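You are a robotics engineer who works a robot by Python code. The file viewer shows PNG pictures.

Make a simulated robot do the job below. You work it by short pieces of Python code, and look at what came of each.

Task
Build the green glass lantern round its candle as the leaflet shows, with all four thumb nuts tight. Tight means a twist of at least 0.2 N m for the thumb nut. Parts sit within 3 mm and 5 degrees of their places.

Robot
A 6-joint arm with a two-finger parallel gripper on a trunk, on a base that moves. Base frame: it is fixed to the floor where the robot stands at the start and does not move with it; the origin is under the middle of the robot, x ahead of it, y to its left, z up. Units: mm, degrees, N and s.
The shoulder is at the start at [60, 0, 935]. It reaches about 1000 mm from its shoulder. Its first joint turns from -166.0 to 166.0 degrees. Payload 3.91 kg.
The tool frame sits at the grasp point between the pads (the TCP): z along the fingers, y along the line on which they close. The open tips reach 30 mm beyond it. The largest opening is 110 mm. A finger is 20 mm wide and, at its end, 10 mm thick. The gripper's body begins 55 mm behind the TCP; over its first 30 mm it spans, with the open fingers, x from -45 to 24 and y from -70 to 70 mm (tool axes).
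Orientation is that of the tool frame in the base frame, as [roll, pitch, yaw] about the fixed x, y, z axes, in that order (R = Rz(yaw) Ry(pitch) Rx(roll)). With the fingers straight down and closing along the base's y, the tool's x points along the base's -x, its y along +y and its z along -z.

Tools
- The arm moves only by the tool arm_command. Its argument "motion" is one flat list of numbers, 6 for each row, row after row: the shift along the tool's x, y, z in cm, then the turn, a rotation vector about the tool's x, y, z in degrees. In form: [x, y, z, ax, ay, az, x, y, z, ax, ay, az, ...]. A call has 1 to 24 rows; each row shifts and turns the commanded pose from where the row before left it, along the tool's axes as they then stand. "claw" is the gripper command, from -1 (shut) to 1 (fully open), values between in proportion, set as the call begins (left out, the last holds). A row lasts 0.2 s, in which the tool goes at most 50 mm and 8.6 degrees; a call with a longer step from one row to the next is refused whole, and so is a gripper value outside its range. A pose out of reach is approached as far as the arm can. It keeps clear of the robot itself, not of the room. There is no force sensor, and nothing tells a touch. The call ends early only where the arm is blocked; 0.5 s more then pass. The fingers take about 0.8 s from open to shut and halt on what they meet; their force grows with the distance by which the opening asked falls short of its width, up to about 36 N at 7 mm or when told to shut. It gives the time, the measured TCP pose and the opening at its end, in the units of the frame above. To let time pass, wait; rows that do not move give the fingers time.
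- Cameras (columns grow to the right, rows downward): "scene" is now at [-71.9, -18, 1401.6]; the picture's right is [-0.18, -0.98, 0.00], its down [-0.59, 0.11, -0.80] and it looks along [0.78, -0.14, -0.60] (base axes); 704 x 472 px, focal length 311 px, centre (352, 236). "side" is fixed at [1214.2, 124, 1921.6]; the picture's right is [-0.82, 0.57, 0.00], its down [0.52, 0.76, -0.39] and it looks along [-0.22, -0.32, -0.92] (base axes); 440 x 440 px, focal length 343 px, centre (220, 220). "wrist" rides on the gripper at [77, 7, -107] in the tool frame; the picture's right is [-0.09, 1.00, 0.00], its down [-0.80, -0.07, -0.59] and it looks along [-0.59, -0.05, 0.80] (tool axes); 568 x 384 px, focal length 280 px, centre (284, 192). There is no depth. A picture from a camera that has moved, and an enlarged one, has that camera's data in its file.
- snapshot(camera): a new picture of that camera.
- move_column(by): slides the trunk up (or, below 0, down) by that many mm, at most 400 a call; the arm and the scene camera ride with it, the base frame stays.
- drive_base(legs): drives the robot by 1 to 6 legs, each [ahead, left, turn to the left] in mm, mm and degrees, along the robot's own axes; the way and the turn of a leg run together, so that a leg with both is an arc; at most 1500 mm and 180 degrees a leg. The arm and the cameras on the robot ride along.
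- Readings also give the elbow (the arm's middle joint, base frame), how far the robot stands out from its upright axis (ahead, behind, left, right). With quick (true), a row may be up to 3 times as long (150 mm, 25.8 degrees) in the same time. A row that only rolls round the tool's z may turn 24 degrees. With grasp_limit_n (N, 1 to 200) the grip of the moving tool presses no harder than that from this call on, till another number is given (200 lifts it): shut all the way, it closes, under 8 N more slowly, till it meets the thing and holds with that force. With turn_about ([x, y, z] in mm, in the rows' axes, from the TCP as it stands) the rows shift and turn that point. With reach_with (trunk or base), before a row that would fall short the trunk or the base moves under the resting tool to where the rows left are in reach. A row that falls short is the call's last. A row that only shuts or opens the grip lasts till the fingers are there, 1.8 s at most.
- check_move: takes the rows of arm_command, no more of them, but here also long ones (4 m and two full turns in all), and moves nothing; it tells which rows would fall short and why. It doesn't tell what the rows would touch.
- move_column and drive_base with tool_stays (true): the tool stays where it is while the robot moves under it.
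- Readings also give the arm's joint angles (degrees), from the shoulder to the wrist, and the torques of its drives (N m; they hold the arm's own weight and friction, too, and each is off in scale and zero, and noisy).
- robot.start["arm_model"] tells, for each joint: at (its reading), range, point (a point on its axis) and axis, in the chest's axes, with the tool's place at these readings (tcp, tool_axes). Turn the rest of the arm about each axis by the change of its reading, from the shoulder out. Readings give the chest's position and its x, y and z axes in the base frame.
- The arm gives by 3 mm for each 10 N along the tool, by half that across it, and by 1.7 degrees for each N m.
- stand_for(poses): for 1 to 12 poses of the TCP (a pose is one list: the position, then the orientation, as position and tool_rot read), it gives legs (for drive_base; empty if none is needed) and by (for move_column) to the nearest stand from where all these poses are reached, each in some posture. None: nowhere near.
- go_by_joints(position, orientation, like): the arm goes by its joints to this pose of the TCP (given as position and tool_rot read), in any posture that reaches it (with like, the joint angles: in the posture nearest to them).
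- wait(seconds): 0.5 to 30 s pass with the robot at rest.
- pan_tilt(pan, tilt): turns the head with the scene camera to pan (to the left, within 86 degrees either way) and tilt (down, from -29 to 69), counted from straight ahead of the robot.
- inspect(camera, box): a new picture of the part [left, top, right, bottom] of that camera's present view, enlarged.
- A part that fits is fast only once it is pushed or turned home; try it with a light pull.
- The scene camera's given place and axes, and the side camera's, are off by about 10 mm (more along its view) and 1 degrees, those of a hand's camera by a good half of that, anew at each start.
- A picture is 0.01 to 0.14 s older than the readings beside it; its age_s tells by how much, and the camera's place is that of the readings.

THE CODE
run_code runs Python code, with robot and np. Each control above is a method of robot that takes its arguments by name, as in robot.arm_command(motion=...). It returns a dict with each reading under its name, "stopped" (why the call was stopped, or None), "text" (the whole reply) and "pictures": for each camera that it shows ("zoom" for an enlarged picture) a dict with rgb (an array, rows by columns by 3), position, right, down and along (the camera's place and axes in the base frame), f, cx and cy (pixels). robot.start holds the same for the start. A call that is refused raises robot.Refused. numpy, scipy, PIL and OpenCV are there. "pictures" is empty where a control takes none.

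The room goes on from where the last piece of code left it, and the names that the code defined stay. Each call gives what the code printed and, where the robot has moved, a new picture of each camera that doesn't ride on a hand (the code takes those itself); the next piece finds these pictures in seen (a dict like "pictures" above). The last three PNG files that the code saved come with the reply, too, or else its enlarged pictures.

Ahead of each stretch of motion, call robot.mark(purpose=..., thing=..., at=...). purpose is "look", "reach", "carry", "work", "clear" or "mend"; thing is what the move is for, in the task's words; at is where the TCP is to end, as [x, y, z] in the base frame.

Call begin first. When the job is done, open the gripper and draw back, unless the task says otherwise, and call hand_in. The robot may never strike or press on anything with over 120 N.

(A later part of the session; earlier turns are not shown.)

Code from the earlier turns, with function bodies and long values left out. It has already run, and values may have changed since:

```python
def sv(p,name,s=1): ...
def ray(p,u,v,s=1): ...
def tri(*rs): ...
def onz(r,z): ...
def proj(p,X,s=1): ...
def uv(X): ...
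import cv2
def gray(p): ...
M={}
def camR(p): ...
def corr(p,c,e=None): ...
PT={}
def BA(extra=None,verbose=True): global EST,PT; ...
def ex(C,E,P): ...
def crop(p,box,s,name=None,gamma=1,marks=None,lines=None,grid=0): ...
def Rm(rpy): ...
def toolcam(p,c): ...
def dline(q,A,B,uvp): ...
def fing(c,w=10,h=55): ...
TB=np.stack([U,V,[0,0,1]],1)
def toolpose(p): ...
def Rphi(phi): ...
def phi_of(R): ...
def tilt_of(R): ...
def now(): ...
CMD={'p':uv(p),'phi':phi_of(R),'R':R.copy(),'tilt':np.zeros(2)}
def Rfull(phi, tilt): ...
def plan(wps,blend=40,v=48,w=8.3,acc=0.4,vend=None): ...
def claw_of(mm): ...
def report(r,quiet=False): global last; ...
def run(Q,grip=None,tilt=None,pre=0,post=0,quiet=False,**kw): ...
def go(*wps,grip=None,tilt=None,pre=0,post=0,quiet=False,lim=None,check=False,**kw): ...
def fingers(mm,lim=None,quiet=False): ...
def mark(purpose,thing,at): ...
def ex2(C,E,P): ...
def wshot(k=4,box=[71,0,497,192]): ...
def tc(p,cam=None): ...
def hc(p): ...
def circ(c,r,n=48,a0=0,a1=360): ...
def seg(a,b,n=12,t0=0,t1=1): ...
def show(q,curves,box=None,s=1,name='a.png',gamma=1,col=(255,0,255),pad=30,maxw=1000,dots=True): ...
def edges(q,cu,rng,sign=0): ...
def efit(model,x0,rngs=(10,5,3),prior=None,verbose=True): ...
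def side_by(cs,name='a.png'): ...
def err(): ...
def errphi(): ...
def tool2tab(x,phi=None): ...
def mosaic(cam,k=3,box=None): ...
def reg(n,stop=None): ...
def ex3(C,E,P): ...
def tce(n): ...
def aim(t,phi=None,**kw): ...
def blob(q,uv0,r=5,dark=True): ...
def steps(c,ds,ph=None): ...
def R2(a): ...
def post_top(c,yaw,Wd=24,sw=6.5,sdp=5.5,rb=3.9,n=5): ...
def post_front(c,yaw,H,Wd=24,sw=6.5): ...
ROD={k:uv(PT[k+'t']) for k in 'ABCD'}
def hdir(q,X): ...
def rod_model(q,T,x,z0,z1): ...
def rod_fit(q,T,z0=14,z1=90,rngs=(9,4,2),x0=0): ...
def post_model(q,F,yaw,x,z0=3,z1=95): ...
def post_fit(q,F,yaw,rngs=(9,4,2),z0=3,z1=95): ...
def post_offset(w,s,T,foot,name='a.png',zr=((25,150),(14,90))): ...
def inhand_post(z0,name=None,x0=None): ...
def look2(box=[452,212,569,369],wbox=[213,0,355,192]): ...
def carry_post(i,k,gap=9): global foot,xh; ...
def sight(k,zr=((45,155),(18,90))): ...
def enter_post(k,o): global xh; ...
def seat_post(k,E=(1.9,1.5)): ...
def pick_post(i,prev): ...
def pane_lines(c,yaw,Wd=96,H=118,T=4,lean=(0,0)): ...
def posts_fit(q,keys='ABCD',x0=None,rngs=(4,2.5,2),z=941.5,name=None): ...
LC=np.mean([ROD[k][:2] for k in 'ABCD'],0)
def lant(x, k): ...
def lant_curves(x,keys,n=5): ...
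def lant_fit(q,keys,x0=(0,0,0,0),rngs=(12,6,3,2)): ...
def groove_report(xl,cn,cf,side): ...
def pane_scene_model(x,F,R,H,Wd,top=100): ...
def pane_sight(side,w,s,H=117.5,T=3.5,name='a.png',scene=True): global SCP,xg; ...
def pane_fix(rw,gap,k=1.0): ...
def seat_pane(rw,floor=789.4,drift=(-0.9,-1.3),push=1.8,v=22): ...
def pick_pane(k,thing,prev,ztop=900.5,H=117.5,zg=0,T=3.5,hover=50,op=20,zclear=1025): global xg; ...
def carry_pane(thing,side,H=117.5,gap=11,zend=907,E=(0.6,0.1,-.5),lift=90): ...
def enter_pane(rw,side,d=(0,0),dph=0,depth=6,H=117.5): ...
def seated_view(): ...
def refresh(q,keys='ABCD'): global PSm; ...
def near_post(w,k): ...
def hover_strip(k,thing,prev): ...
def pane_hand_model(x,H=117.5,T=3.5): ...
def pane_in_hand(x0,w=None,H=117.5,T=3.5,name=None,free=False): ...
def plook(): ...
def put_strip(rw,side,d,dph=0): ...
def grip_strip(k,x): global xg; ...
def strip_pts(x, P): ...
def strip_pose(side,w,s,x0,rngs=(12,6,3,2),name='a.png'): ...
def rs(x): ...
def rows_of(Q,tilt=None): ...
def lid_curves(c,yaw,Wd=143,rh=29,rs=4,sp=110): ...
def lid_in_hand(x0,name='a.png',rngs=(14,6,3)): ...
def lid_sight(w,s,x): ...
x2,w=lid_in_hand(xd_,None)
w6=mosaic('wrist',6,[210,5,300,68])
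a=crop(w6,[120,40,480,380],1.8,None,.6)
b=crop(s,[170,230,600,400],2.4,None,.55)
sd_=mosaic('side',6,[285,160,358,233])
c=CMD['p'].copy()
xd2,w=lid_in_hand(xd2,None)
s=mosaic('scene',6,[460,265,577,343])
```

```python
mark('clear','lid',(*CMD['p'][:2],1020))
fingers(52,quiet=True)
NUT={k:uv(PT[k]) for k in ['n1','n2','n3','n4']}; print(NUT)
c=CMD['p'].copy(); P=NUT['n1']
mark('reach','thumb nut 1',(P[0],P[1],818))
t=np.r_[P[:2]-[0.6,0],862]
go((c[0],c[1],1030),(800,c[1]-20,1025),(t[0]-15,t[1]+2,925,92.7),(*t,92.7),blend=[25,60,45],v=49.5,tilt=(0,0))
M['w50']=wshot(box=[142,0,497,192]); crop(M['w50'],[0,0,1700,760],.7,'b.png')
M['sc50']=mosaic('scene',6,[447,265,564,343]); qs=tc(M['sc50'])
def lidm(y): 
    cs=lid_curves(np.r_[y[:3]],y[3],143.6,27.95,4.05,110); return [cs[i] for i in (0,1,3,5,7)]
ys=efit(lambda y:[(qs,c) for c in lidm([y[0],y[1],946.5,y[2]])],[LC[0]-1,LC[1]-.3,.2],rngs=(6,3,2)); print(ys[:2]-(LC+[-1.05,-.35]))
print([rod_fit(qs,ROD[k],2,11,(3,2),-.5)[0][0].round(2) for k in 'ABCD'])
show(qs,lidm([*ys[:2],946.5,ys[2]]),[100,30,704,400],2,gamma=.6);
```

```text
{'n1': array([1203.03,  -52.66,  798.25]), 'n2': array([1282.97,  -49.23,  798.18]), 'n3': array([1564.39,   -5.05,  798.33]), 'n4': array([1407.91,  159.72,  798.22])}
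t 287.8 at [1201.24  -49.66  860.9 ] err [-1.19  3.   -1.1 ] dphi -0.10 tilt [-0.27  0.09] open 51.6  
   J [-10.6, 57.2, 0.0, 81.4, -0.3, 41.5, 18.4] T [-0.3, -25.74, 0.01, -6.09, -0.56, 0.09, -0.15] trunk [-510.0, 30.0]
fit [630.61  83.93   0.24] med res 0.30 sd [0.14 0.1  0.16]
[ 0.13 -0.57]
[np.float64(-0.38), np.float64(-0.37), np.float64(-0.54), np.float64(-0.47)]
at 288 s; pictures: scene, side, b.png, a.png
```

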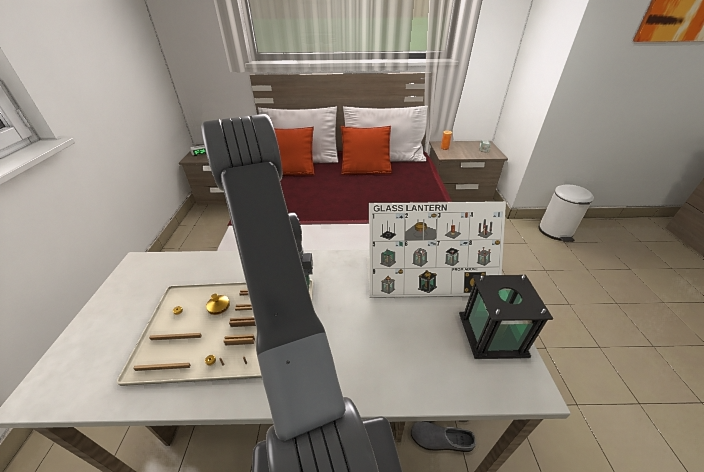

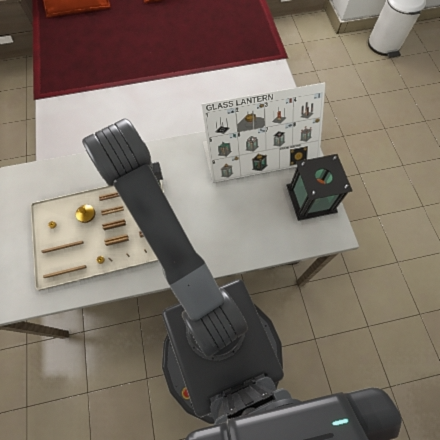

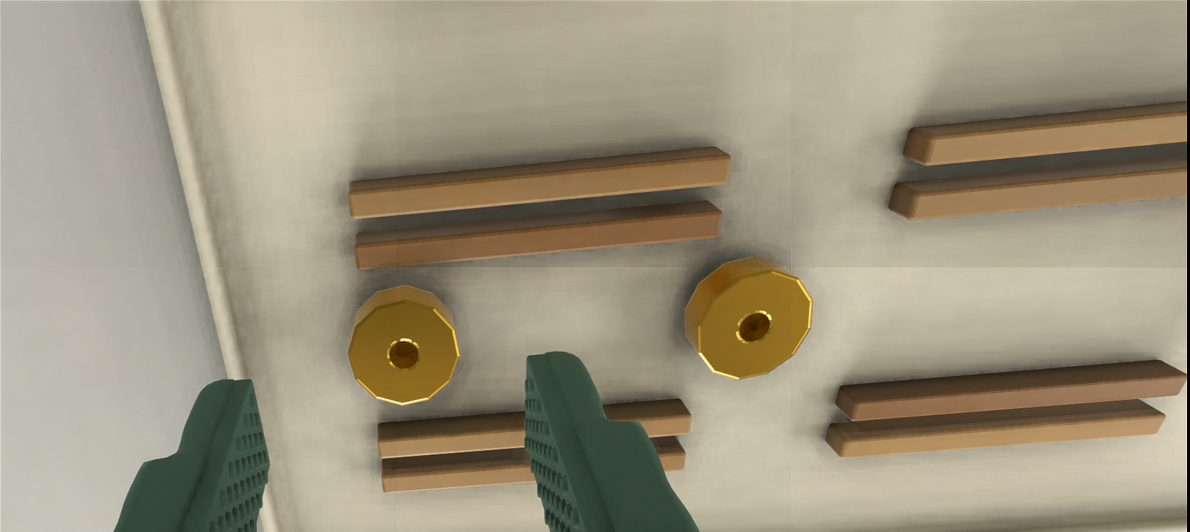

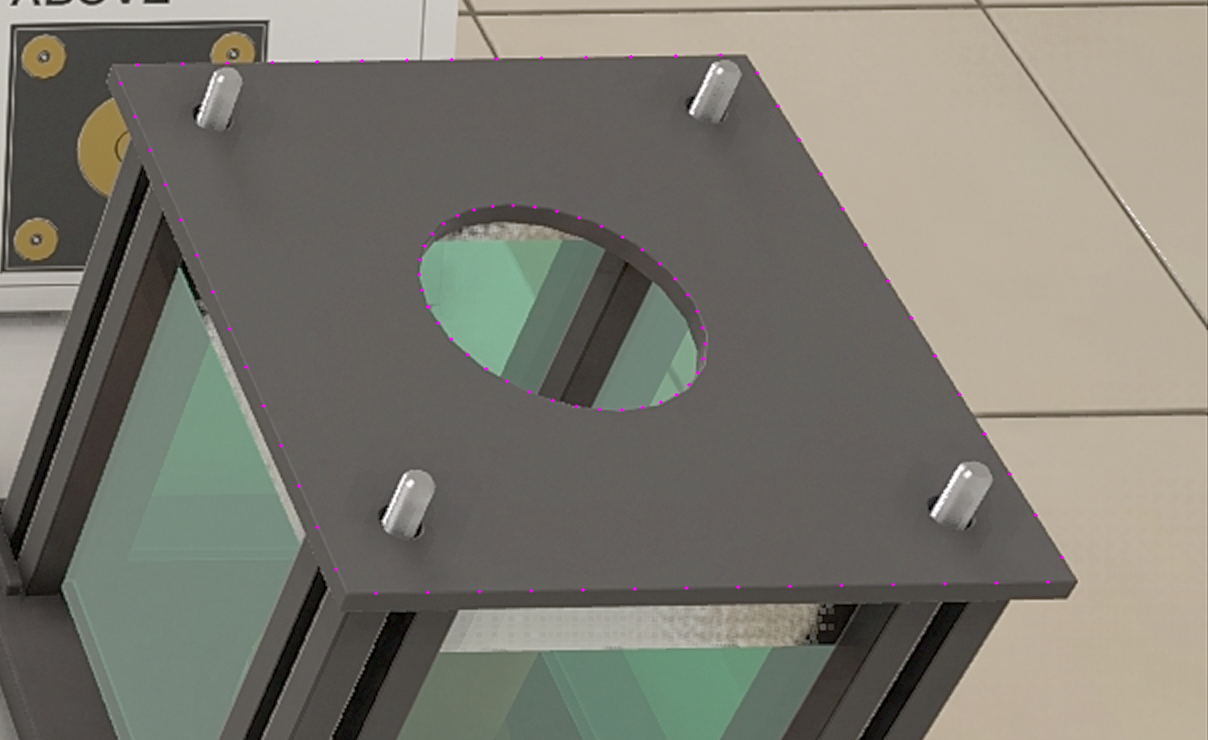

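```python
def gon(c,ang,r=14.0,n=4,ks=range(12)):
    h=r*np.tan(np.radians(15)); return [seg((r,-h,0),(r,h,0),n,.2,.8)@R2(ang+30*k).T+np.array(c,float) for k in ks]
def nut_fit(q,c0,z,free_r=False,r=14.0):
    x=efit(lambda x:[(q,circ([x[0],x[1],z],r+.15,48,170,370))]+[(q,circ([x[0],x[1],z],3.6,20))],c0[:2],rngs=(16,8,5),verbose=False)
    best=None
    for a in (-10,0,10):
        y=efit(lambda y:[(q,c) for c in gon([y[0],y[1],z],y[2],y[3])],[*x,a,r],rngs=(4,3,2),prior=[9,9,30,1 if free_r else .02],verbose=False)
        cs=gon([y[0],y[1],z],y[2],y[3]); E=[edges(q,c,3) for c in cs]
        sc=np.mean([np.minimum(np.abs(((proj(q,c)-e[0])*e[1]).sum(1)),1.5).mean() for c,e in zip(cs,E)])
        if best is None or sc<best[0]: best=(sc,y)
    y=best[1]; y[2]=(y[2]+15)%30-15; print('nut',y,'score %.2f'%best[0]); return y
q=tc(M['w50']); y1=nut_fit(q,NUT['n1'],798.3,True); y2=nut_fit(q,NUT['n2'],798.3,True)
side_by([show(q,gon([*y[:2],798.3],y[2],y[3]),name=None,maxw=550) for y in (y1,y2)])
```

```text
nut [1203.15  -49.65   12.8    13.72] score 0.88
nut [1284.59  -47.3    13.05   13.59] score 0.86
at 288 s; pictures: a.png
```

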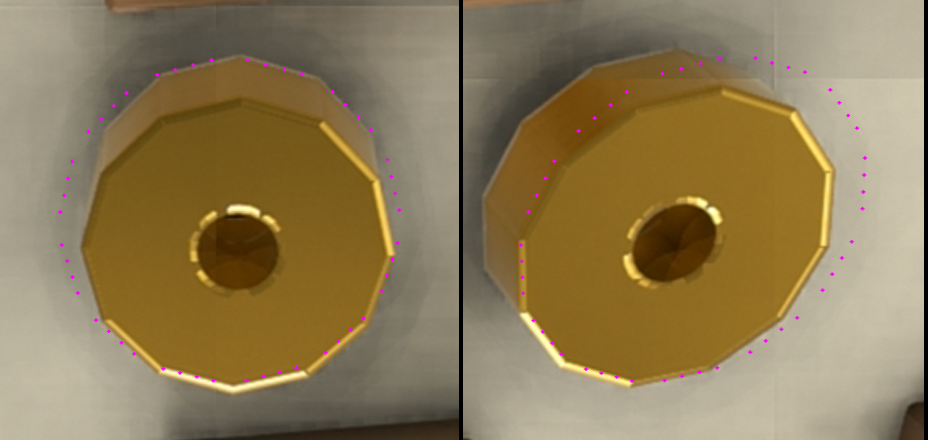

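```python
def nut_fit(q,c0,z,free_r=False,r=12.0):
    # start from the dark bore
    p=proj(q,[c0[0],c0[1],z]); k=int(np.linalg.norm(proj(q,[c0[0]+3,c0[1],z])-p))
    g=cv2.GaussianBlur(gray(q),(0,0),k*.55)-cv2.GaussianBlur(gray(q),(0,0),k*1.1); x0,y0=int(p[0]),int(p[1]); n=int(k*1.6)
    a=g[y0-n:y0+n,x0-n:x0+n]; j,i=np.unravel_index(np.argmin(a),a.shape); x=onz(ray(q,x0-n+i+.5,y0-n+j+.5),z)[:2]
    best=None
    for a in (-10,0,10):
        y=efit(lambda y:[(q,c) for c in gon([y[0],y[1],z],y[2],y[3])],[*x,a,r],rngs=(7,4,2),prior=[9,9,30,1 if free_r else .02],verbose=False)
        cs=gon([y[0],y[1],z],y[2],y[3]); E=[edges(q,c,3) for c in cs]
        sc=np.mean([np.minimum(np.abs(((proj(q,c)-e[0])*e[1]).sum(1)),1.5).mean() for c,e in zip(cs,E)])
        if best is None or sc<best[0]: best=(sc,y)
    y=best[1]; y[2]=(y[2]+15)%30-15; print('nut',y,'bore',x,'score %.2f'%best[0]); return y
y1=nut_fit(q,NUT['n1'],798.3,True); y2=nut_fit(q,NUT['n2'],798.3,True)
side_by([show(q,gon([*y[:2],798.3],y[2],y[3]),name=None,maxw=550) for y in (y1,y2)])
```

```text
nut [1203.51  -51.41   11.01   12.21] bore [1203.95  -52.02] score 0.59
nut [1283.48  -48.7    11.23   11.88] bore [1283.62  -48.64] score 0.54
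at 288 s; pictures: a.png
```

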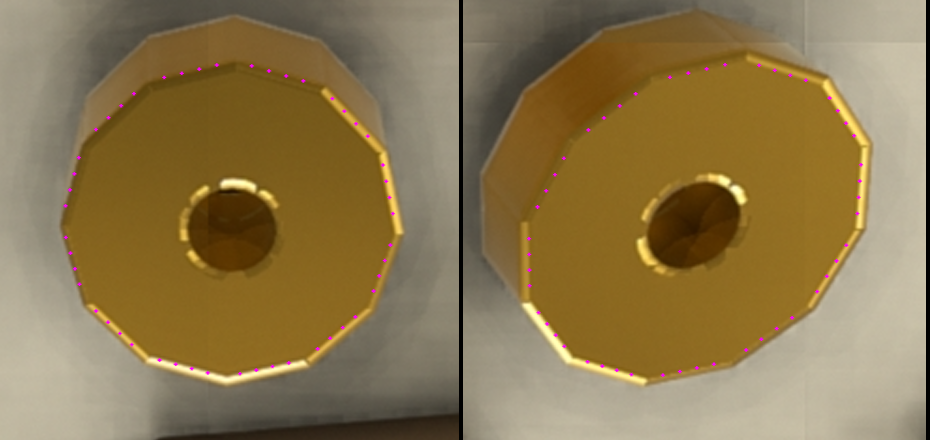

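```python
t=np.array([1202.6,-53.1,818.7])
go((t[0],t[1],845,101.2),(*t,101.2),v=12,grip=35)
def nut_in_hand(z0,x0=(0,0),name='a.png',free=False):
    w=wshot(box=[213,96,355,192]); h=hc(w); y=nut_fit(h,x0,z0,True)
    if name: show(h,gon([*y[:2],z0],y[2],y[3]),name=name,maxw=600,pad=120)
    return y
yn=nut_in_hand(uv(now()[0])[2]-798.3)
```

```text
t 289.5 at [1202.91  -51.49  817.28] err [ 0.31  1.61 -1.42] dphi -0.16 tilt [-0.01  0.31] open 34.4  
   J [-10.5, 62.3, 0.0, 80.0, 0.2, 38.1, 9.5] T [0.57, -25.32, -0.12, -5.01, -0.54, -0.12, -0.15] trunk [-510.0, 30.0]
nut [-0.22  1.03  0.13 12.19] bore [-0.56  0.67] score 0.71
at 289 s; pictures: scene, side, a.png
```

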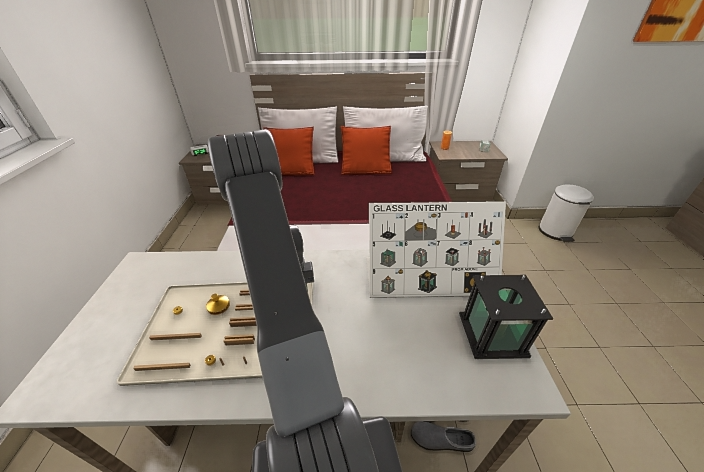

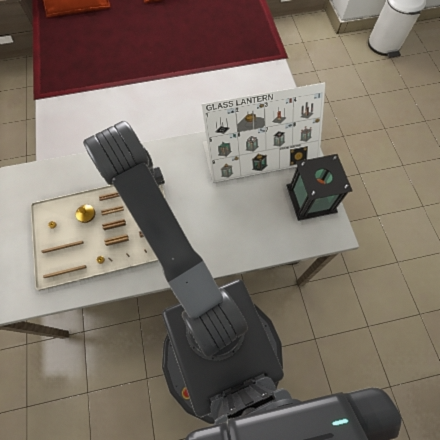

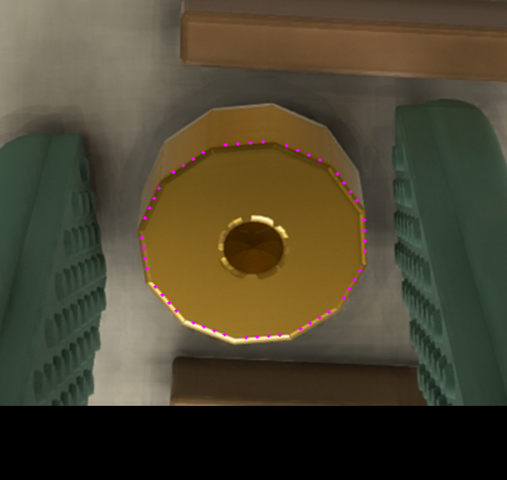

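```python
fingers(0,lim=12)
J1R={'A':44.8,'B':52.6,'C':51.7,'D':60.0}
def carry_nut(i,k,zn=19.8,gap=10):
    T=ROD[k]; c=CMD['p'].copy(); ph=100.3-J1R[k]+165
    mark('carry','thumb nut %d'%i,(T[0],T[1],960.5+zn+15))
    t=np.r_[T[:2]-[0.9,1.6],960.5+gap+zn+15]
    Q=plan([(c[0],c[1],c[2]+95,CMD['phi']),(800,t[1]+(c[1]-t[1])*.2,1045),(t[0],t[1],1042,ph),(t[0],t[1],t[2]+14,ph)],blend=[70,70,14],v=49.5)
    Q=np.r_[Q,steps(t,[(0,0,6),(0,0,2),(0,0,0)],ph)]; print(len(Q))
    run(Q,tilt=(0,-.05))
carry_nut(1,'C')
M['lw']=wshot(box=[0,0,568,288]); M['ls']=mosaic('scene',6,[447,265,564,343])
a=crop(M['lw'],[300,0,2000,1000],.5,None,.7); b=crop(M['ls'],[0,0,704,472],1.1,None,.7); a['ov']=a['rgb']; b['ov']=b['rgb']; side_by([a,b])
```

```text
t 290.7 at [1202.97  -51.61  817.68] err [ 0.37  1.49 -1.02] dphi -0.06 tilt [-0.13  0.15] open 24.4  
   J [-10.6, 62.2, 0.0, 80.3, -0.1, 37.7, 9.8] T [-0.15, -26.66, -0.22, -5.35, -0.55, -0.02, -0.12] trunk [-510.0, 30.0]
20
t 295.6 at [ 686.86  139.2  1006.05] err [1.38 0.93 0.75] dphi -0.10 tilt [0.02 0.36] open 24.4  
   J [51.8, 39.8, 0.0, 84.7, -0.3, 55.6, -165.0] T [0.28, -21.42, -0.14, -7.74, -0.77, -0.08, -0.09] trunk [-510.0, 30.0]
at 296 s; pictures: scene, side, a.png
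```

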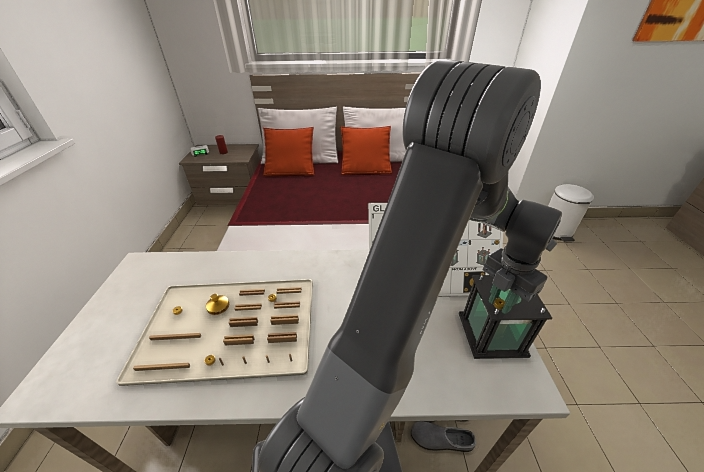

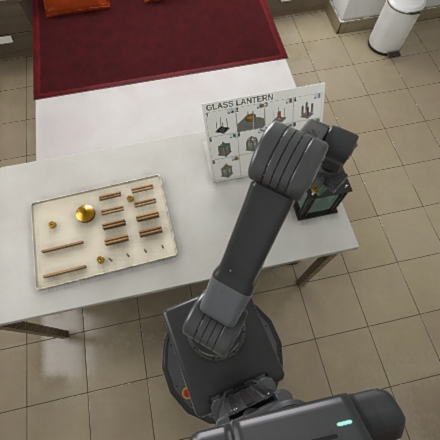

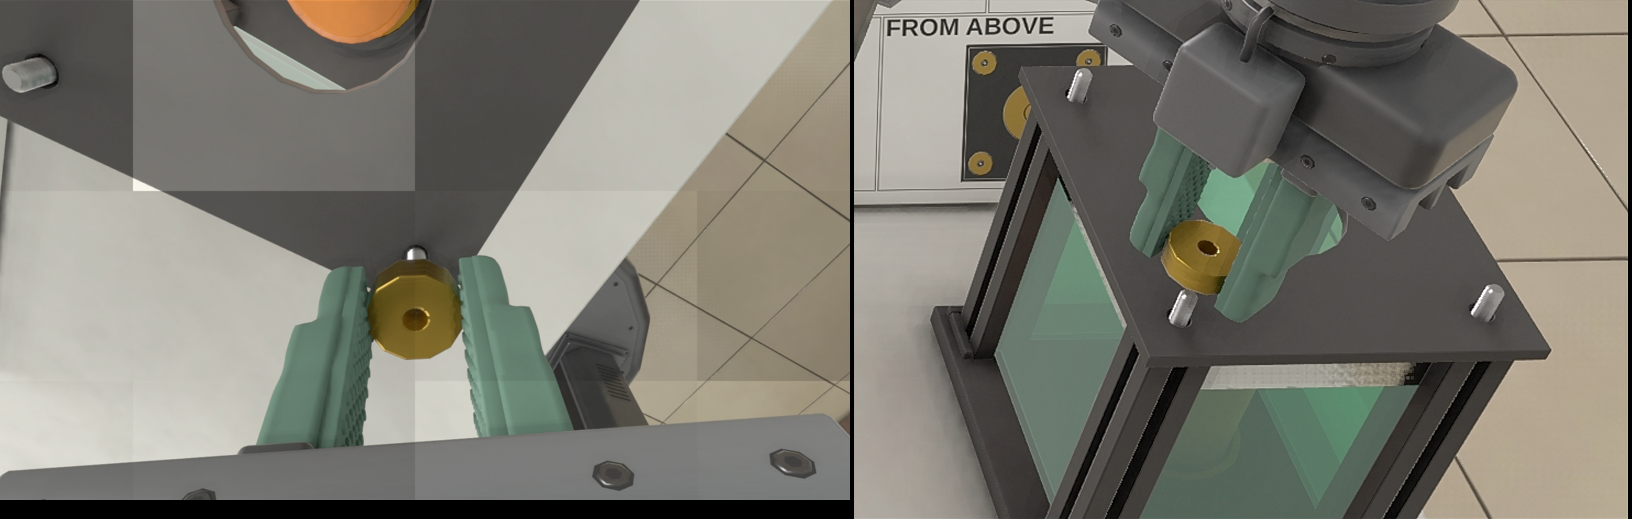

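```python
LID=np.r_[LC+[0.13,-0.57],946.5]; LYAW=0.24; SOFF=np.array([-1.0,-.4,0])
def visible(q,w,cu,zmax=None):
    """drop points hidden by the fingers or the gripper's body (wrist pictures)"""
    h=hc(w); P=proj(q,cu); H_,W_=q['rgb'].shape[:2]
    ok=(P[:,0]>12)&(P[:,1]>12)&(P[:,0]<W_-12)&(P[:,1]<H_-12)&((cu-q['position'])@q['along']>20)
    o=w['open']/2; 
    poly=proj(h,np.array([[16,-o-14,33],[16,o+14,33],[14,o+26,-3],[14,o+30,-55],[27,150,-52],[27,150,-90],[27,-150,-90],[27,-150,-52],[14,-o-30,-55],[14,-o-26,-3]],float)).astype(np.float32)
    ok&=np.array([cv2.pointPolygonTest(poly,(float(a),float(b)),False)<0 for a,b in P]); return ok
def lid_pnp(w,rngs=(14,7,3,2),hole=True,x0=(0,0,0,0)):
    q=tc(w); t,R=toolpose(w); t=uv(t)
    base=[seg((-71.8,71.8,0),(71.8,71.8,0),40,.02,.98)@R2(LYAW+90*k).T+LID for k in range(4)]+([circ(LID,27.85,60)] if hole else [])
    cs=[]
    for cu in base:
        ok=visible(q,w,cu); idx=np.where(ok)[0]
        for g in np.split(idx,np.where(np.diff(idx)>1)[0]+1):
            if len(g)>=3: cs.append(cu[g])
    f=lambda x,c: (c-t)@R2(x[3]).T+t+x[:3]
    x=efit(lambda x:[(q,f(x,c)) for c in cs],x0,rngs=rngs,prior=[9,9,1.5,.3],verbose=False)
    return t-x[:3],x,[f(x,c) for c in cs],q     # the real TCP
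def nut_sight(k,w,s,zn,name='a.png',ang=None):
    tt,x,cs,q=lid_pnp(w); t,R=toolpose(w); R=TB.T@R; h=hc(w); qs=tc(s)
    y=nut_fit(h,(0,0),zn,True,12.2); N=tt+R@[y[0],y[1],zn]
    a0=phi_of(TB@R)-y[2]
    def m(z): return gon([z[0],z[1],N[2]],a0,12.2,ks=range(12))+[circ([z[0],z[1],N[2]],3.2,16)]
    z=efit(lambda z:[(qs,c) for c in m(z)],(N+SOFF)[:2],rngs=(4,3,2),verbose=False)
    o1=q['position']-x[:3]; X,miss=tri((o1,(N-o1)/np.linalg.norm(N-o1)),(qs['position']-SOFF,(np.r_[z,N[2]]-qs['position'])/np.linalg.norm(np.r_[z,N[2]]-qs['position'])))
    print('TCP',tt,'TCP-rod',(tt-ROD[k])[:2],'real err',tt-CMD['p'])
    print('nut top - rod tip: wrist',N-ROD[k],'both',X-ROD[k],miss,'in hand',R.T@(X-tt))
    if name: side_by([show(q,cs,name=None,maxw=700,gamma=.7),show(qs,m(z),name=None,maxw=450,gamma=.7,pad=50)],name)
    return tt,X,R.T@(X-tt)
tt,X,nh=nut_sight('C',M['lw'],M['ls'],19.3)
```

```text
nut [-1.53 -0.02  2.   12.55] bore [-1.12 -0.16] score 0.51
TCP [ 686.36  138.41 1003.19] TCP-rod [-0.02 -1.46] real err [ 0.88  0.14 -2.11]
nut top - rod tip: wrist [ 1.27 -0.51 23.45] both [ 0.49 -0.76 24.71] [0.2, 0.2] in hand [-0.75  0.21 18.04]
at 296 s; pictures: a.png
```

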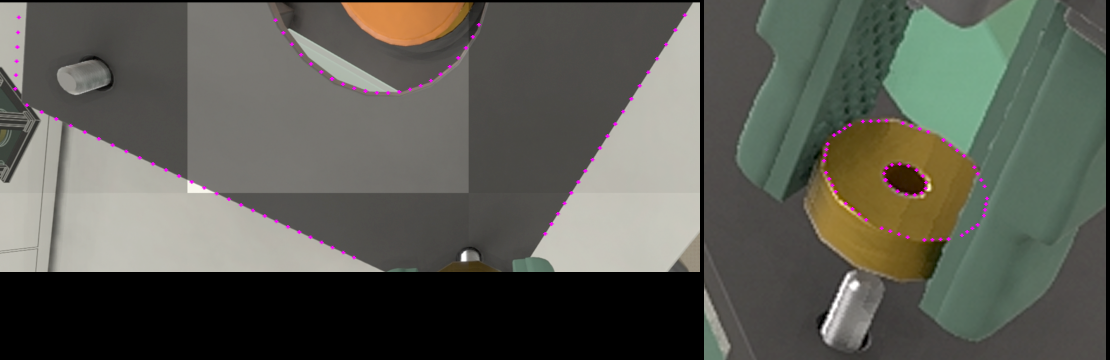

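```python
def lid_edges(q,hole=True,T=5.0):
    o=q['position']; out=[]
    for k in range(4):
        R=R2(LYAW+90*k); cu=seg((-71.8,71.8,0),(71.8,71.8,0),40,.02,.98)@R.T+LID
        out.append(cu-[0,0,T*((o-cu[0])@R[:,1]>0)])
    if hole:
        cu=circ(LID,27.85,72); n=(LID-cu)/27.85; vis=((o-cu)*n).sum(1)>0
        idx=np.arange(72)
        for g in np.split(idx,np.where(np.diff(vis.astype(int))!=0)[0]+1): out.append(cu[g]-[0,0,T*vis[g[0]]])
    return out
def lid_pnp(w,rngs=(14,7,3,2),hole=True,x0=(0,0,0,0)):
    q=tc(w); t,R=toolpose(w); t=uv(t); cs=[]
    for cu in lid_edges(q,hole):
        idx=np.where(visible(q,w,cu))[0]
        for g in np.split(idx,np.where(np.diff(idx)>1)[0]+1):
            if len(g)>=3: cs.append(cu[g])
    f=lambda x,c: (c-t)@R2(x[3]).T+t+x[:3]
    x=efit(lambda x:[(q,f(x,c)) for c in cs],x0,rngs=rngs,prior=[9,9,1.5,.3],verbose=False)
    return t-x[:3],x,[f(x,c) for c in cs],q
def nut_hand_curves(x):   # x, y, z of the top face, angle; tool frame
    return gon([x[0],x[1],x[2]+.5],x[3],12.4,5,ks=(4,5,6,7,8))+gon([x[0],x[1],x[2]+10.5],x[3],12.4,5,ks=(-1,0,1))
def nut_hand(w,x0,rngs=(10,5,2.5),sz=.05):
    h=hc(w); return efit(lambda x:[(h,c) for c in nut_hand_curves(x)],x0,rngs=rngs,prior=[9,9,sz,9],verbose=False)
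def nut_sight(k,w,s,n0,name='a.png'):
    tt,x,cs,q=lid_pnp(w); t,R=toolpose(w); R=TB.T@R; h=hc(w); qs=tc(s)
    y=nut_hand(w,n0); N=tt+R@y[:3]; a0=phi_of(TB@R)-y[3]
    d,_=hdir(qs,N); far=[j for j in range(12) if R2(a0+30*j)[:,0]@d>0.35]; near=[j for j in range(12) if R2(a0+30*j)[:,0]@d<-0.35]
    def m(z): return gon([z[0],z[1],N[2]-.3],a0,12.3,ks=far)+gon([z[0],z[1],N[2]-10.6],a0,12.3,ks=near)+[circ([z[0],z[1],N[2]-.3],3.2,16)]
    z=efit(lambda z:[(qs,c) for c in m(z)],(N+SOFF)[:2],rngs=(4,3,2),verbose=False)
    o1=q['position']-x[:3]; X,miss=tri((o1,(N-o1)/np.linalg.norm(N-o1)),(qs['position']-SOFF,(np.r_[z,N[2]]-qs['position'])/np.linalg.norm(np.r_[z,N[2]]-qs['position'])))
    print('TCP',tt,'TCP-rod',(tt-ROD[k])[:2],'real err',tt-CMD['p'],'nut fit',y)
    print('nut top - rod tip: wrist',N-ROD[k],'both',X-ROD[k],miss,'in hand',R.T@(X-tt))
    if name: side_by([show(q,cs,name=None,maxw=600,gamma=.7),show(h,nut_hand_curves(y),name=None,maxw=350,gamma=.7),show(qs,m(z),name=None,maxw=350,gamma=.7,pad=40)],name)
    return tt,X,np.r_[R.T@(X-tt),y[3]]
tt,X,nh=nut_sight('C',M['lw'],M['ls'],[-.8,0,19.3,0])
```

```text
TCP [ 685.59  137.83 1004.91] TCP-rod [-0.79 -2.04] real err [ 0.11 -0.44 -0.39] nut fit [-2.05 -0.02 19.29  1.71]
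nut top - rod tip: wrist [ 0.93 -0.8  25.17] both [ 0.73 -0.66 25.21] [0.2, 0.2] in hand [-1.96  0.21 19.25]
at 296 s; pictures: a.png
```

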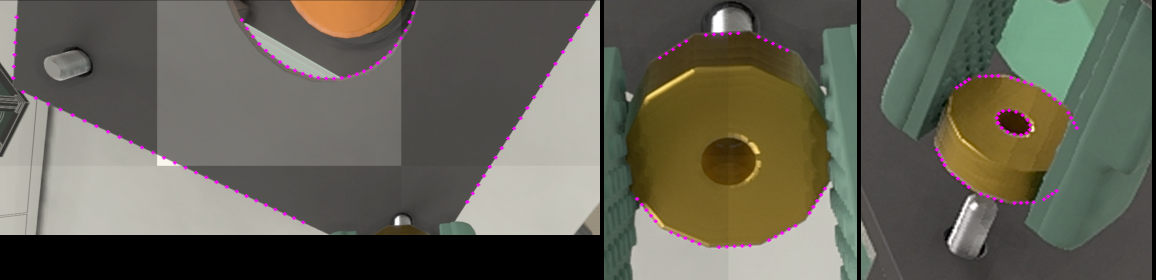

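```python
go(CMD['p']+[-0.8,0.6,-8.2],v=3.5)
def nlook():
    M['lw']=wshot(box=[0,0,568,192]); M['ls']=mosaic('scene',6,[447,265,564,343]); return M['lw'],M['ls']
tt,X,nh=nut_sight('C',*nlook(),nh)
```

```text
t 296.9 at [684.78 138.85 996.77] err [ 0.09 -0.01 -0.33] dphi -0.15 tilt [0.05 0.33] open 24.4  
   J [51.9, 40.7, 0.0, 85.1, -0.3, 54.4, -165.0] T [-0.11, -21.43, 0.0, -8.1, -0.81, -0.08, -0.13] trunk [-510.0, 30.0]
TCP [685.05 138.32 995.34] TCP-rod [-1.34 -1.55] real err [ 0.36 -0.55 -1.76] nut fit [-2.04 -0.02 19.25  1.7 ]
nut top - rod tip: wrist [ 0.4  -0.33 15.64] both [ 0.09 -0.24 15.87] [0.2, 0.2] in hand [-1.84  0.22 19.02]
at 297 s; pictures: scene, side, a.png
```

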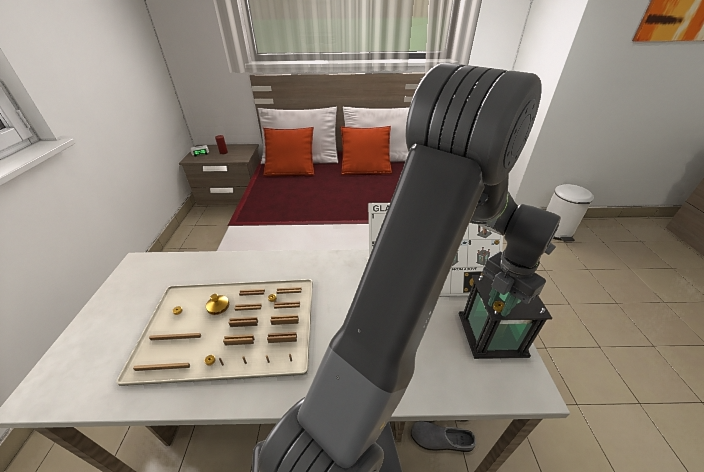

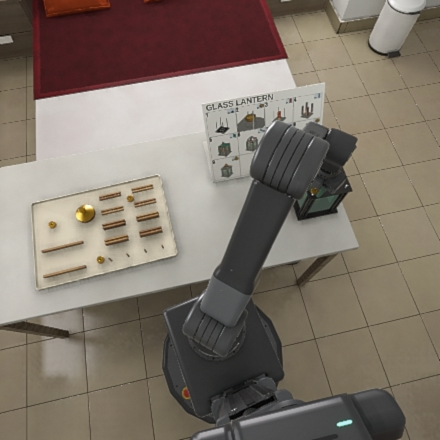

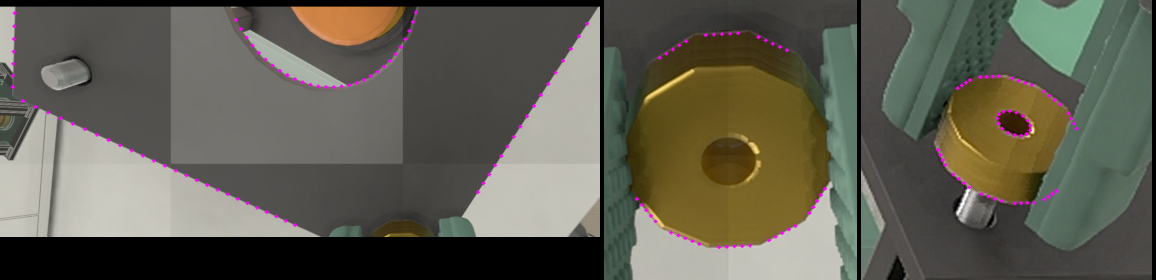

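```python
mark('work','thumb nut 1',(*ROD['C'][:2],981))
run(steps(CMD['p'],[(0,.1,-1.5),(0,.1,-3),(0,.1,-4)]))
tt,X,nh=nut_sight('C',*nlook(),nh)
```

```text
t 297.6 at [685.72 140.59 992.76] err [ 1.03  1.62 -0.34] dphi -0.18 tilt [0.09 0.23] open 24.4  
   J [52.0, 41.1, 0.0, 85.1, -0.2, 53.9, -165.1] T [0.5, -22.03, -0.23, -8.14, -0.78, -0.06, -0.17] trunk [-510.0, 30.0]
TCP [684.31 138.69 991.37] TCP-rod [-2.07 -1.17] real err [-0.37 -0.27 -1.73] nut fit [-1.98 -0.05 19.03  2.23]
nut top - rod tip: wrist [-0.36 -0.04 11.89] both [-0.5   0.09 11.88] [0.2, 0.2] in hand [-1.94  0.14 19.05]
at 298 s; pictures: scene, side, a.png
```

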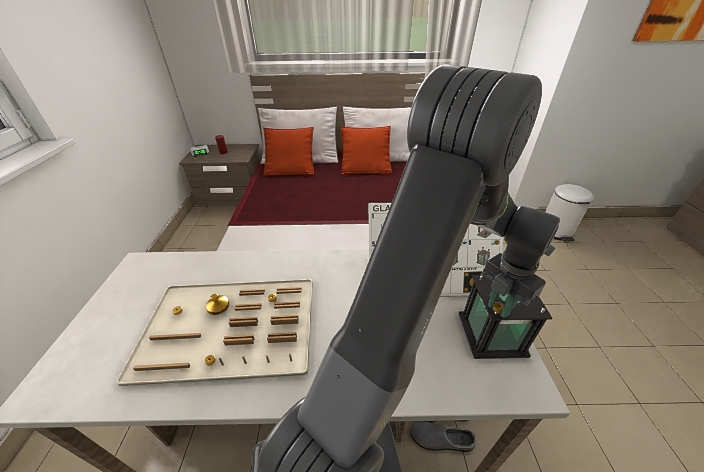

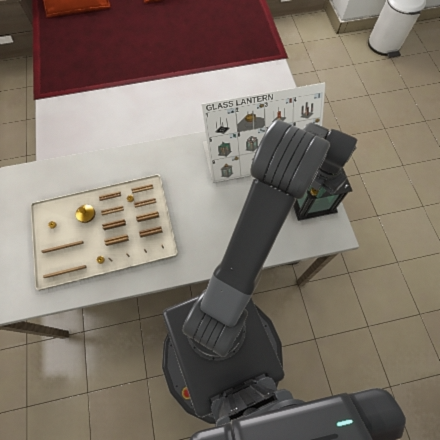

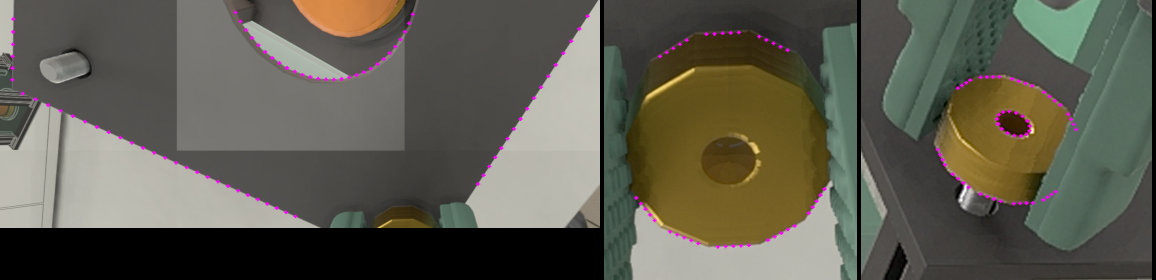

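```python
run(steps(CMD['p'],[(.1,0,-1.5),(.1,0,-3)]))
tt,X,nh=nut_sight('C',*nlook(),nh)
```

```text
t 298.3 at [685.88 140.02 990.  ] err [ 1.1   1.05 -0.1 ] dphi -0.14 tilt [0.11 0.27] open 24.3  
   J [51.9, 41.3, 0.0, 85.3, -0.3, 53.6, -165.1] T [-0.55, -21.24, -0.19, -7.13, -0.77, -0.13, -0.11] trunk [-510.0, 30.0]
TCP [684.48 138.56 988.89] TCP-rod [-1.91 -1.3 ] real err [-0.31 -0.4  -1.21] nut fit [-2.01 -0.02 19.06  2.14]
nut top - rod tip: wrist [-0.18 -0.12  9.39] both [-0.39 -0.02  9.49] [0.2, 0.2] in hand [-1.89  0.17 18.95]
at 298 s; pictures: scene, side, a.png
```

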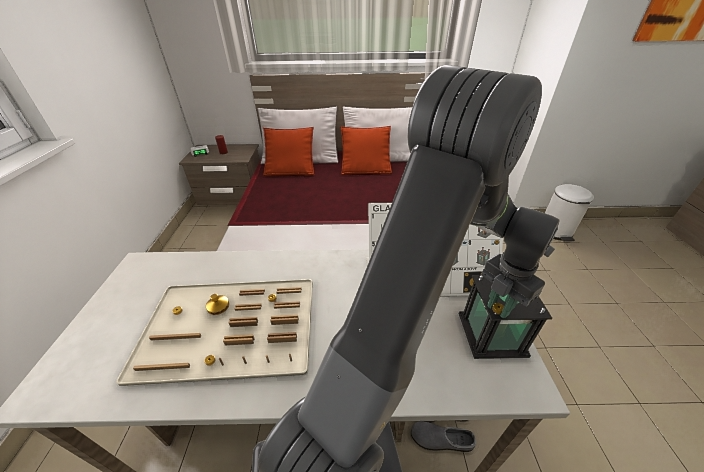

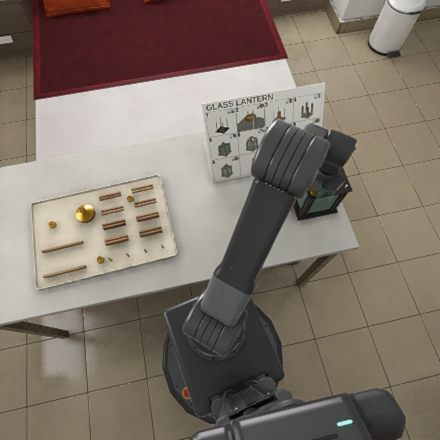

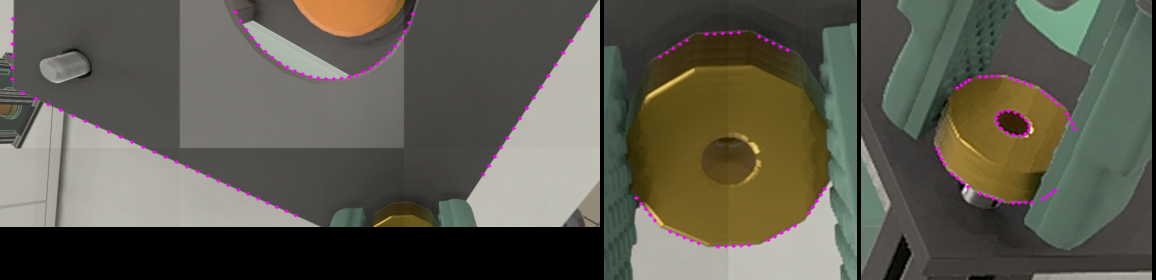

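```python
run(steps(CMD['p'],[(0,0,-1.5)]))
tt,X,nh=nut_sight('C',*nlook(),nh)
```

```text
t 298.8 at [686.41 140.16 988.64] err [1.62 1.2  0.04] dphi -0.14 tilt [0.1  0.34] open 24.3  
   J [51.9, 41.5, 0.0, 85.4, -0.3, 53.3, -165.1] T [0.32, -21.8, -0.26, -7.42, -0.78, -0.12, -0.18] trunk [-510.0, 30.0]
TCP [684.85 138.75 986.86] TCP-rod [-1.54 -1.11] real err [ 0.06 -0.21 -1.74] nut fit [-1.95 -0.01 18.97  1.79]
nut top - rod tip: wrist [0.13 0.07 7.45] both [0.02 0.24 7.35] [0.2, 0.2] in hand [-1.95  0.19 19.07]
at 299 s; pictures: scene, side, a.png
```

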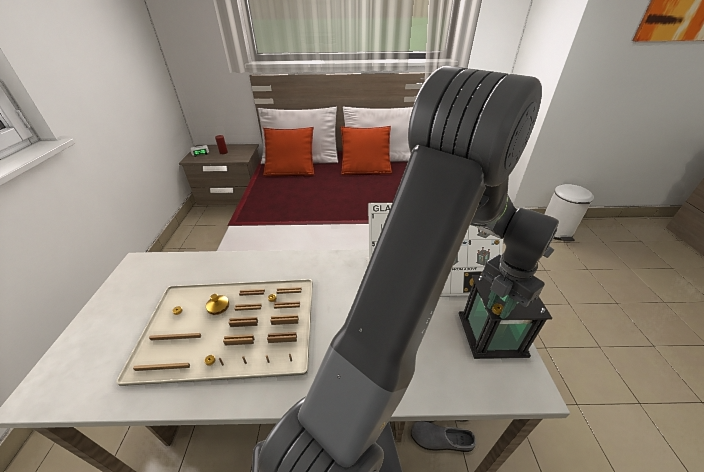

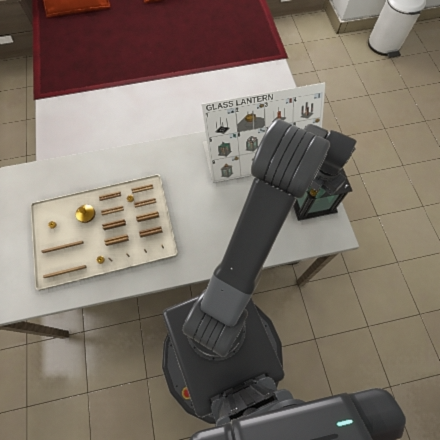

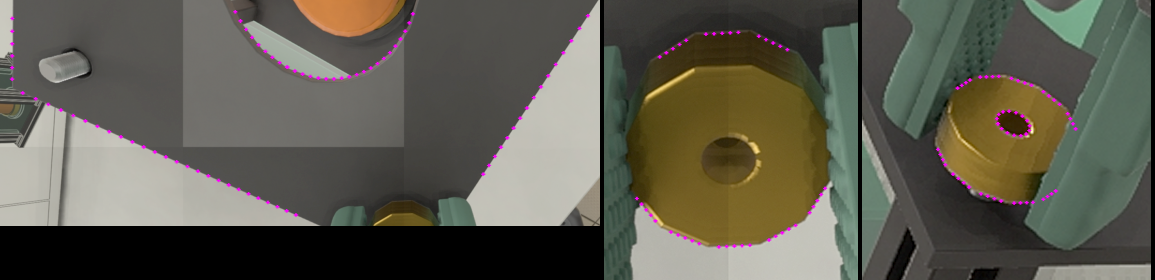

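```python
run(steps(CMD['p'],[(0,0,-2),(0,0,-4)]))
tt,X,nh=nut_sight('C',*nlook(),nh)
```

```text
t 299.9 at [685.96 140.68 986.18] err [1.17 1.71 1.58] dphi -0.10 tilt [0.01 0.25] open 24.2  
   J [51.9, 41.6, 0.0, 85.5, -0.3, 53.0, -165.2] T [0.53, -19.38, 0.14, -6.04, -0.5, 0.09, -0.15] trunk [-510.0, 30.0]
TCP [685.   138.55 985.39] TCP-rod [-1.38 -1.31] real err [ 0.22 -0.41  0.79] nut fit [-1.1   0.04 18.08  4.  ]
nut top - rod tip: wrist [-0.48 -0.6   6.86] both [ 0.05 -0.07  5.51] [0.2, 0.2] in hand [-1.83  0.18 19.43]
at 300 s; pictures: scene, side, a.png
```

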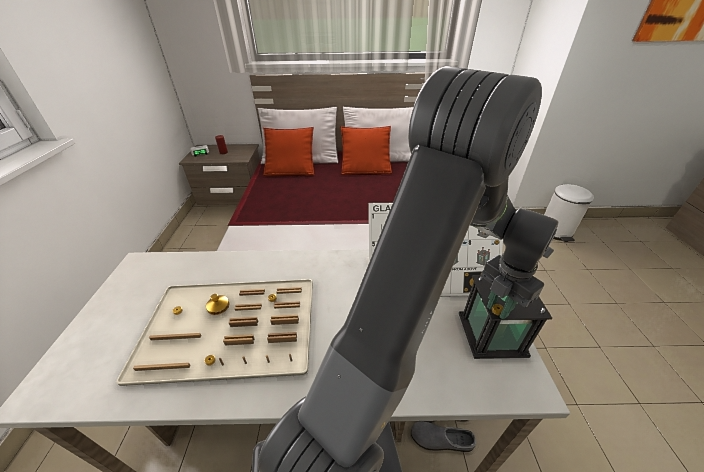

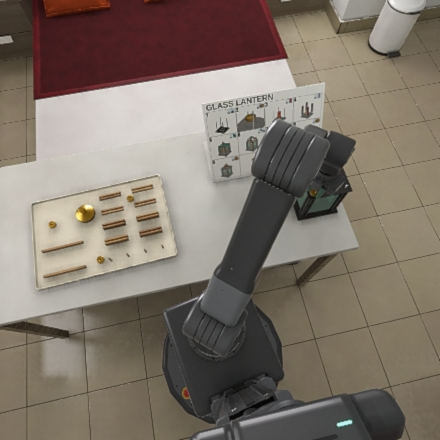

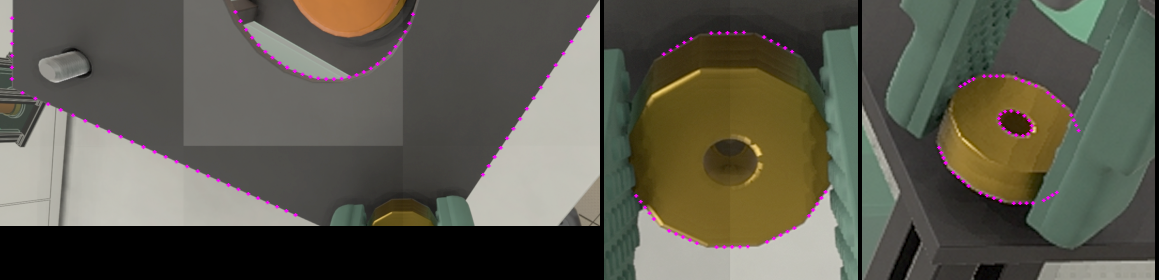

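```python
def roll_profile(a,w=24):
    n=max(1,int(np.ceil(abs(a)/w)))
    while True:
        k=np.arange(n); sp=np.minimum(1,np.minimum((k+1)*.5,(n-k)*.5))
        if sp.sum()*w>=abs(a)-1e-9 : break
        n+=1
    return sp/sp.sum()*a*0.99999
def roll(a,about=None,w=24,grip=None,lim=None,pre=0,tail=None,quiet=False):
    """a>0: clockwise from above. tail: a shift (table frame) made after the roll"""
    st=roll_profile(a,w); rows=[[0]*6]*pre+[[0,0,0,0,0,float(x)] for x in st]
    R0=CMD['R']; ph=CMD['phi']-st.sum(); R1=Rfull(ph,CMD['tilt']); p=TB@CMD['p']; kw={}
    if about is not None:
        ab=np.array([about[0],about[1],0.]); p=p+R0@ab-R1@ab; kw['turn_about']=[float(x) for x in ab]
    if tail is not None:
        d=TB@np.array(tail,float); rows.append([float(x) for x in R1.T@d/10]+[0,0,0]); p=p+d
    if grip is not None: kw['claw']=claw_of(grip)
    if lim: kw['grasp_limit_n']=lim
    r=robot.arm_command(motion=[x for row in rows for x in row],**kw)
    CMD.update(p=TB.T@p,phi=ph,R=R1); return report(r,quiet)
roll(330,about=(-1.9,0.1),w=20)
M['lw']=wshot(box=[0,0,568,192]); M['ls']=mosaic('scene',6,[447,265,564,343])
a=crop(M['lw'],[300,0,2000,760],.5,None,.7); b=crop(M['ls'],[100,100,500,400],1.5,None,.7); a['ov']=a['rgb']; b['ov']=b['rgb']; side_by([a,b])
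```

```text
t 303.9 at [686.33 138.82 985.69] err [0.77 0.47 1.09] dphi -0.28 tilt [-0.18  0.28] open 23.8  
   J [51.8, 41.7, 0.0, 85.6, -0.4, 52.7, 165.2] T [0.13, -20.55, -0.09, -5.74, -0.46, 0.35, -0.11] trunk [-510.0, 30.0]
at 304 s; pictures: scene, side, a.png
```

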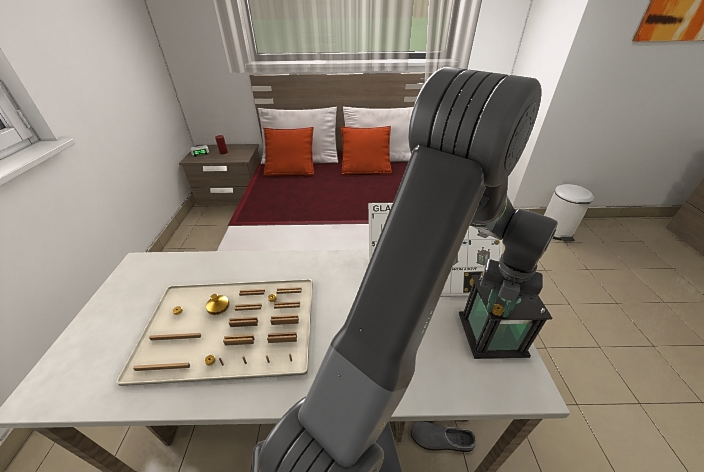

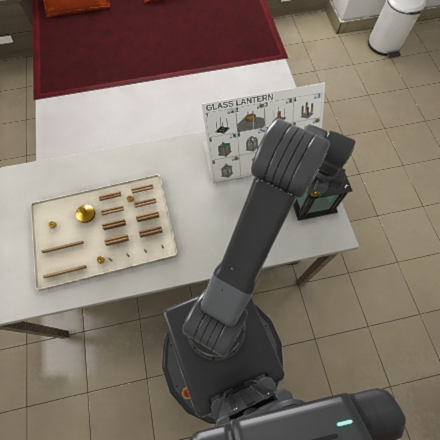

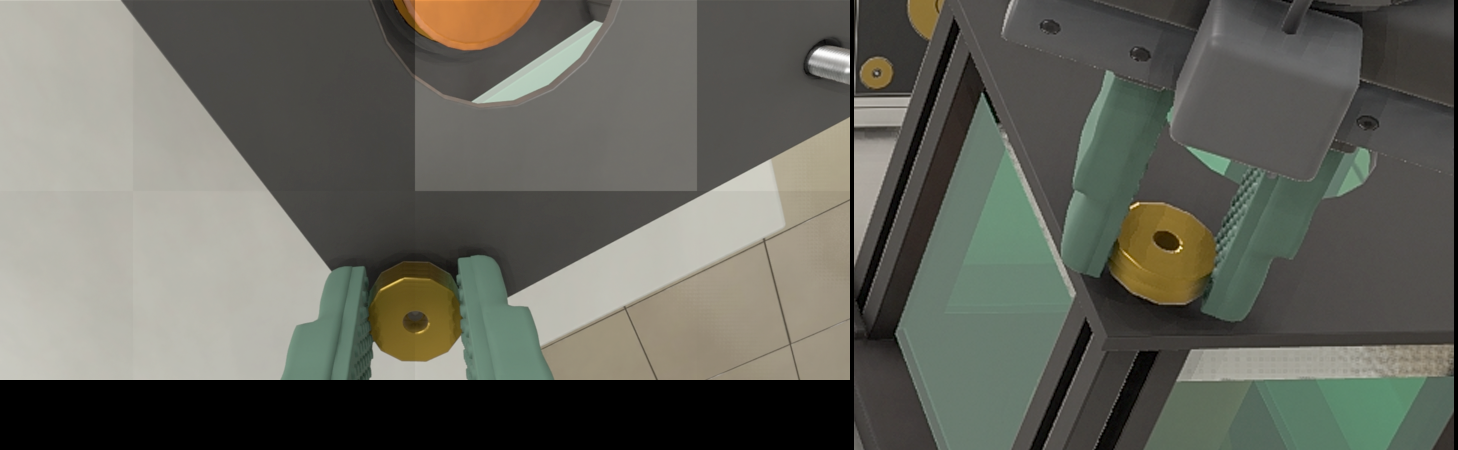

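```python
def nut_z(k,s,z0,a0=None,name=None,uvfree=False):
    qs=tc(s); T=ROD[k]+SOFF; d,n=hdir(qs,T); best=None
    for a in ([a0] if a0 is not None else (-10,0,10)):
        far=[j for j in range(12) if R2(a+30*j)[:,0]@d>0.3]; near=[j for j in range(12) if R2(a+30*j)[:,0]@d<-0.3]
        def m(z): 
            c=T+n*z[2]; return gon([c[0],c[1],T[2]+z[0]-.3],z[1],12.3,ks=far)+gon([c[0],c[1],T[2]+z[0]-10.6],z[1],12.3,ks=near)+[circ([c[0],c[1],T[2]+z[0]-.3],3.2,16)]
        z=efit(lambda z:[(qs,c) for c in m(z)],[z0,a,0],rngs=(4,3,2),prior=[9,9,.5],verbose=False); cs=m(z)
        sc=np.mean([np.minimum(np.abs(((proj(qs,c)-e[0])*e[1]).sum(1)),1.).mean() for c,e in zip(cs,[edges(qs,c,2) for c in cs])])
        if best is None or sc<best[0]: best=(sc,z,cs)
    if name: show(qs,best[2],name=name,maxw=450,gamma=.7,pad=30)
    return best[1]
def hand_state(k,w,zr):
    """real TCP from the lid, and the nut in the hand given that it is on the rod"""
    tt,x,cs,q=lid_pnp(w); t,R=toolpose(w); R=TB.T@R
    n0=R.T@(ROD[k]+[0,0,zr]-tt); y=nut_hand(w,[*n0,0],rngs=(6,4,2.5)); return tt,n0,y
z=nut_z('C',M['ls'],5); tt,n0,y=hand_state('C',M['lw'],z[0]); print('nut z',z,'TCP',tt,tt-CMD['p'],'expect',n0,'seen',y)
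run(steps(CMD['p'],[(0,0,2),(0,0,3.8)]))
w,s=nlook(); z=nut_z('C',s,5,name='a.png'); tt,n0,y=hand_state('C',w,z[0]); print('nut z',z,'TCP',tt,tt-CMD['p'],'expect',n0,'seen',y)
```

```text
nut z [ 4.67 -2.69 -0.1 ] TCP [685.45 137.64 983.93] [-0.1  -0.71 -0.67] expect [-2.35  0.07 18.81] seen [-1.65  0.08 17.73  6.49]
t 304.6 at [686.31 138.8  985.82] err [ 0.75  0.44 -2.58] dphi -0.16 tilt [-0.1   0.34] open 23.8  
   J [51.8, 41.6, 0.0, 85.6, -0.4, 52.8, 165.0] T [0.3, -25.57, 0.09, -9.14, -0.88, 0.37, -0.09] trunk [-510.0, 30.0]
nut z [ 4.7  -1.85 -0.08] TCP [685.39 137.58 984.11] [-0.17 -0.77 -4.29] expect [-2.4   0.05 18.97] seen [-1.64  0.08 17.81  6.63]
at 305 s; pictures: scene, side, a.png
```

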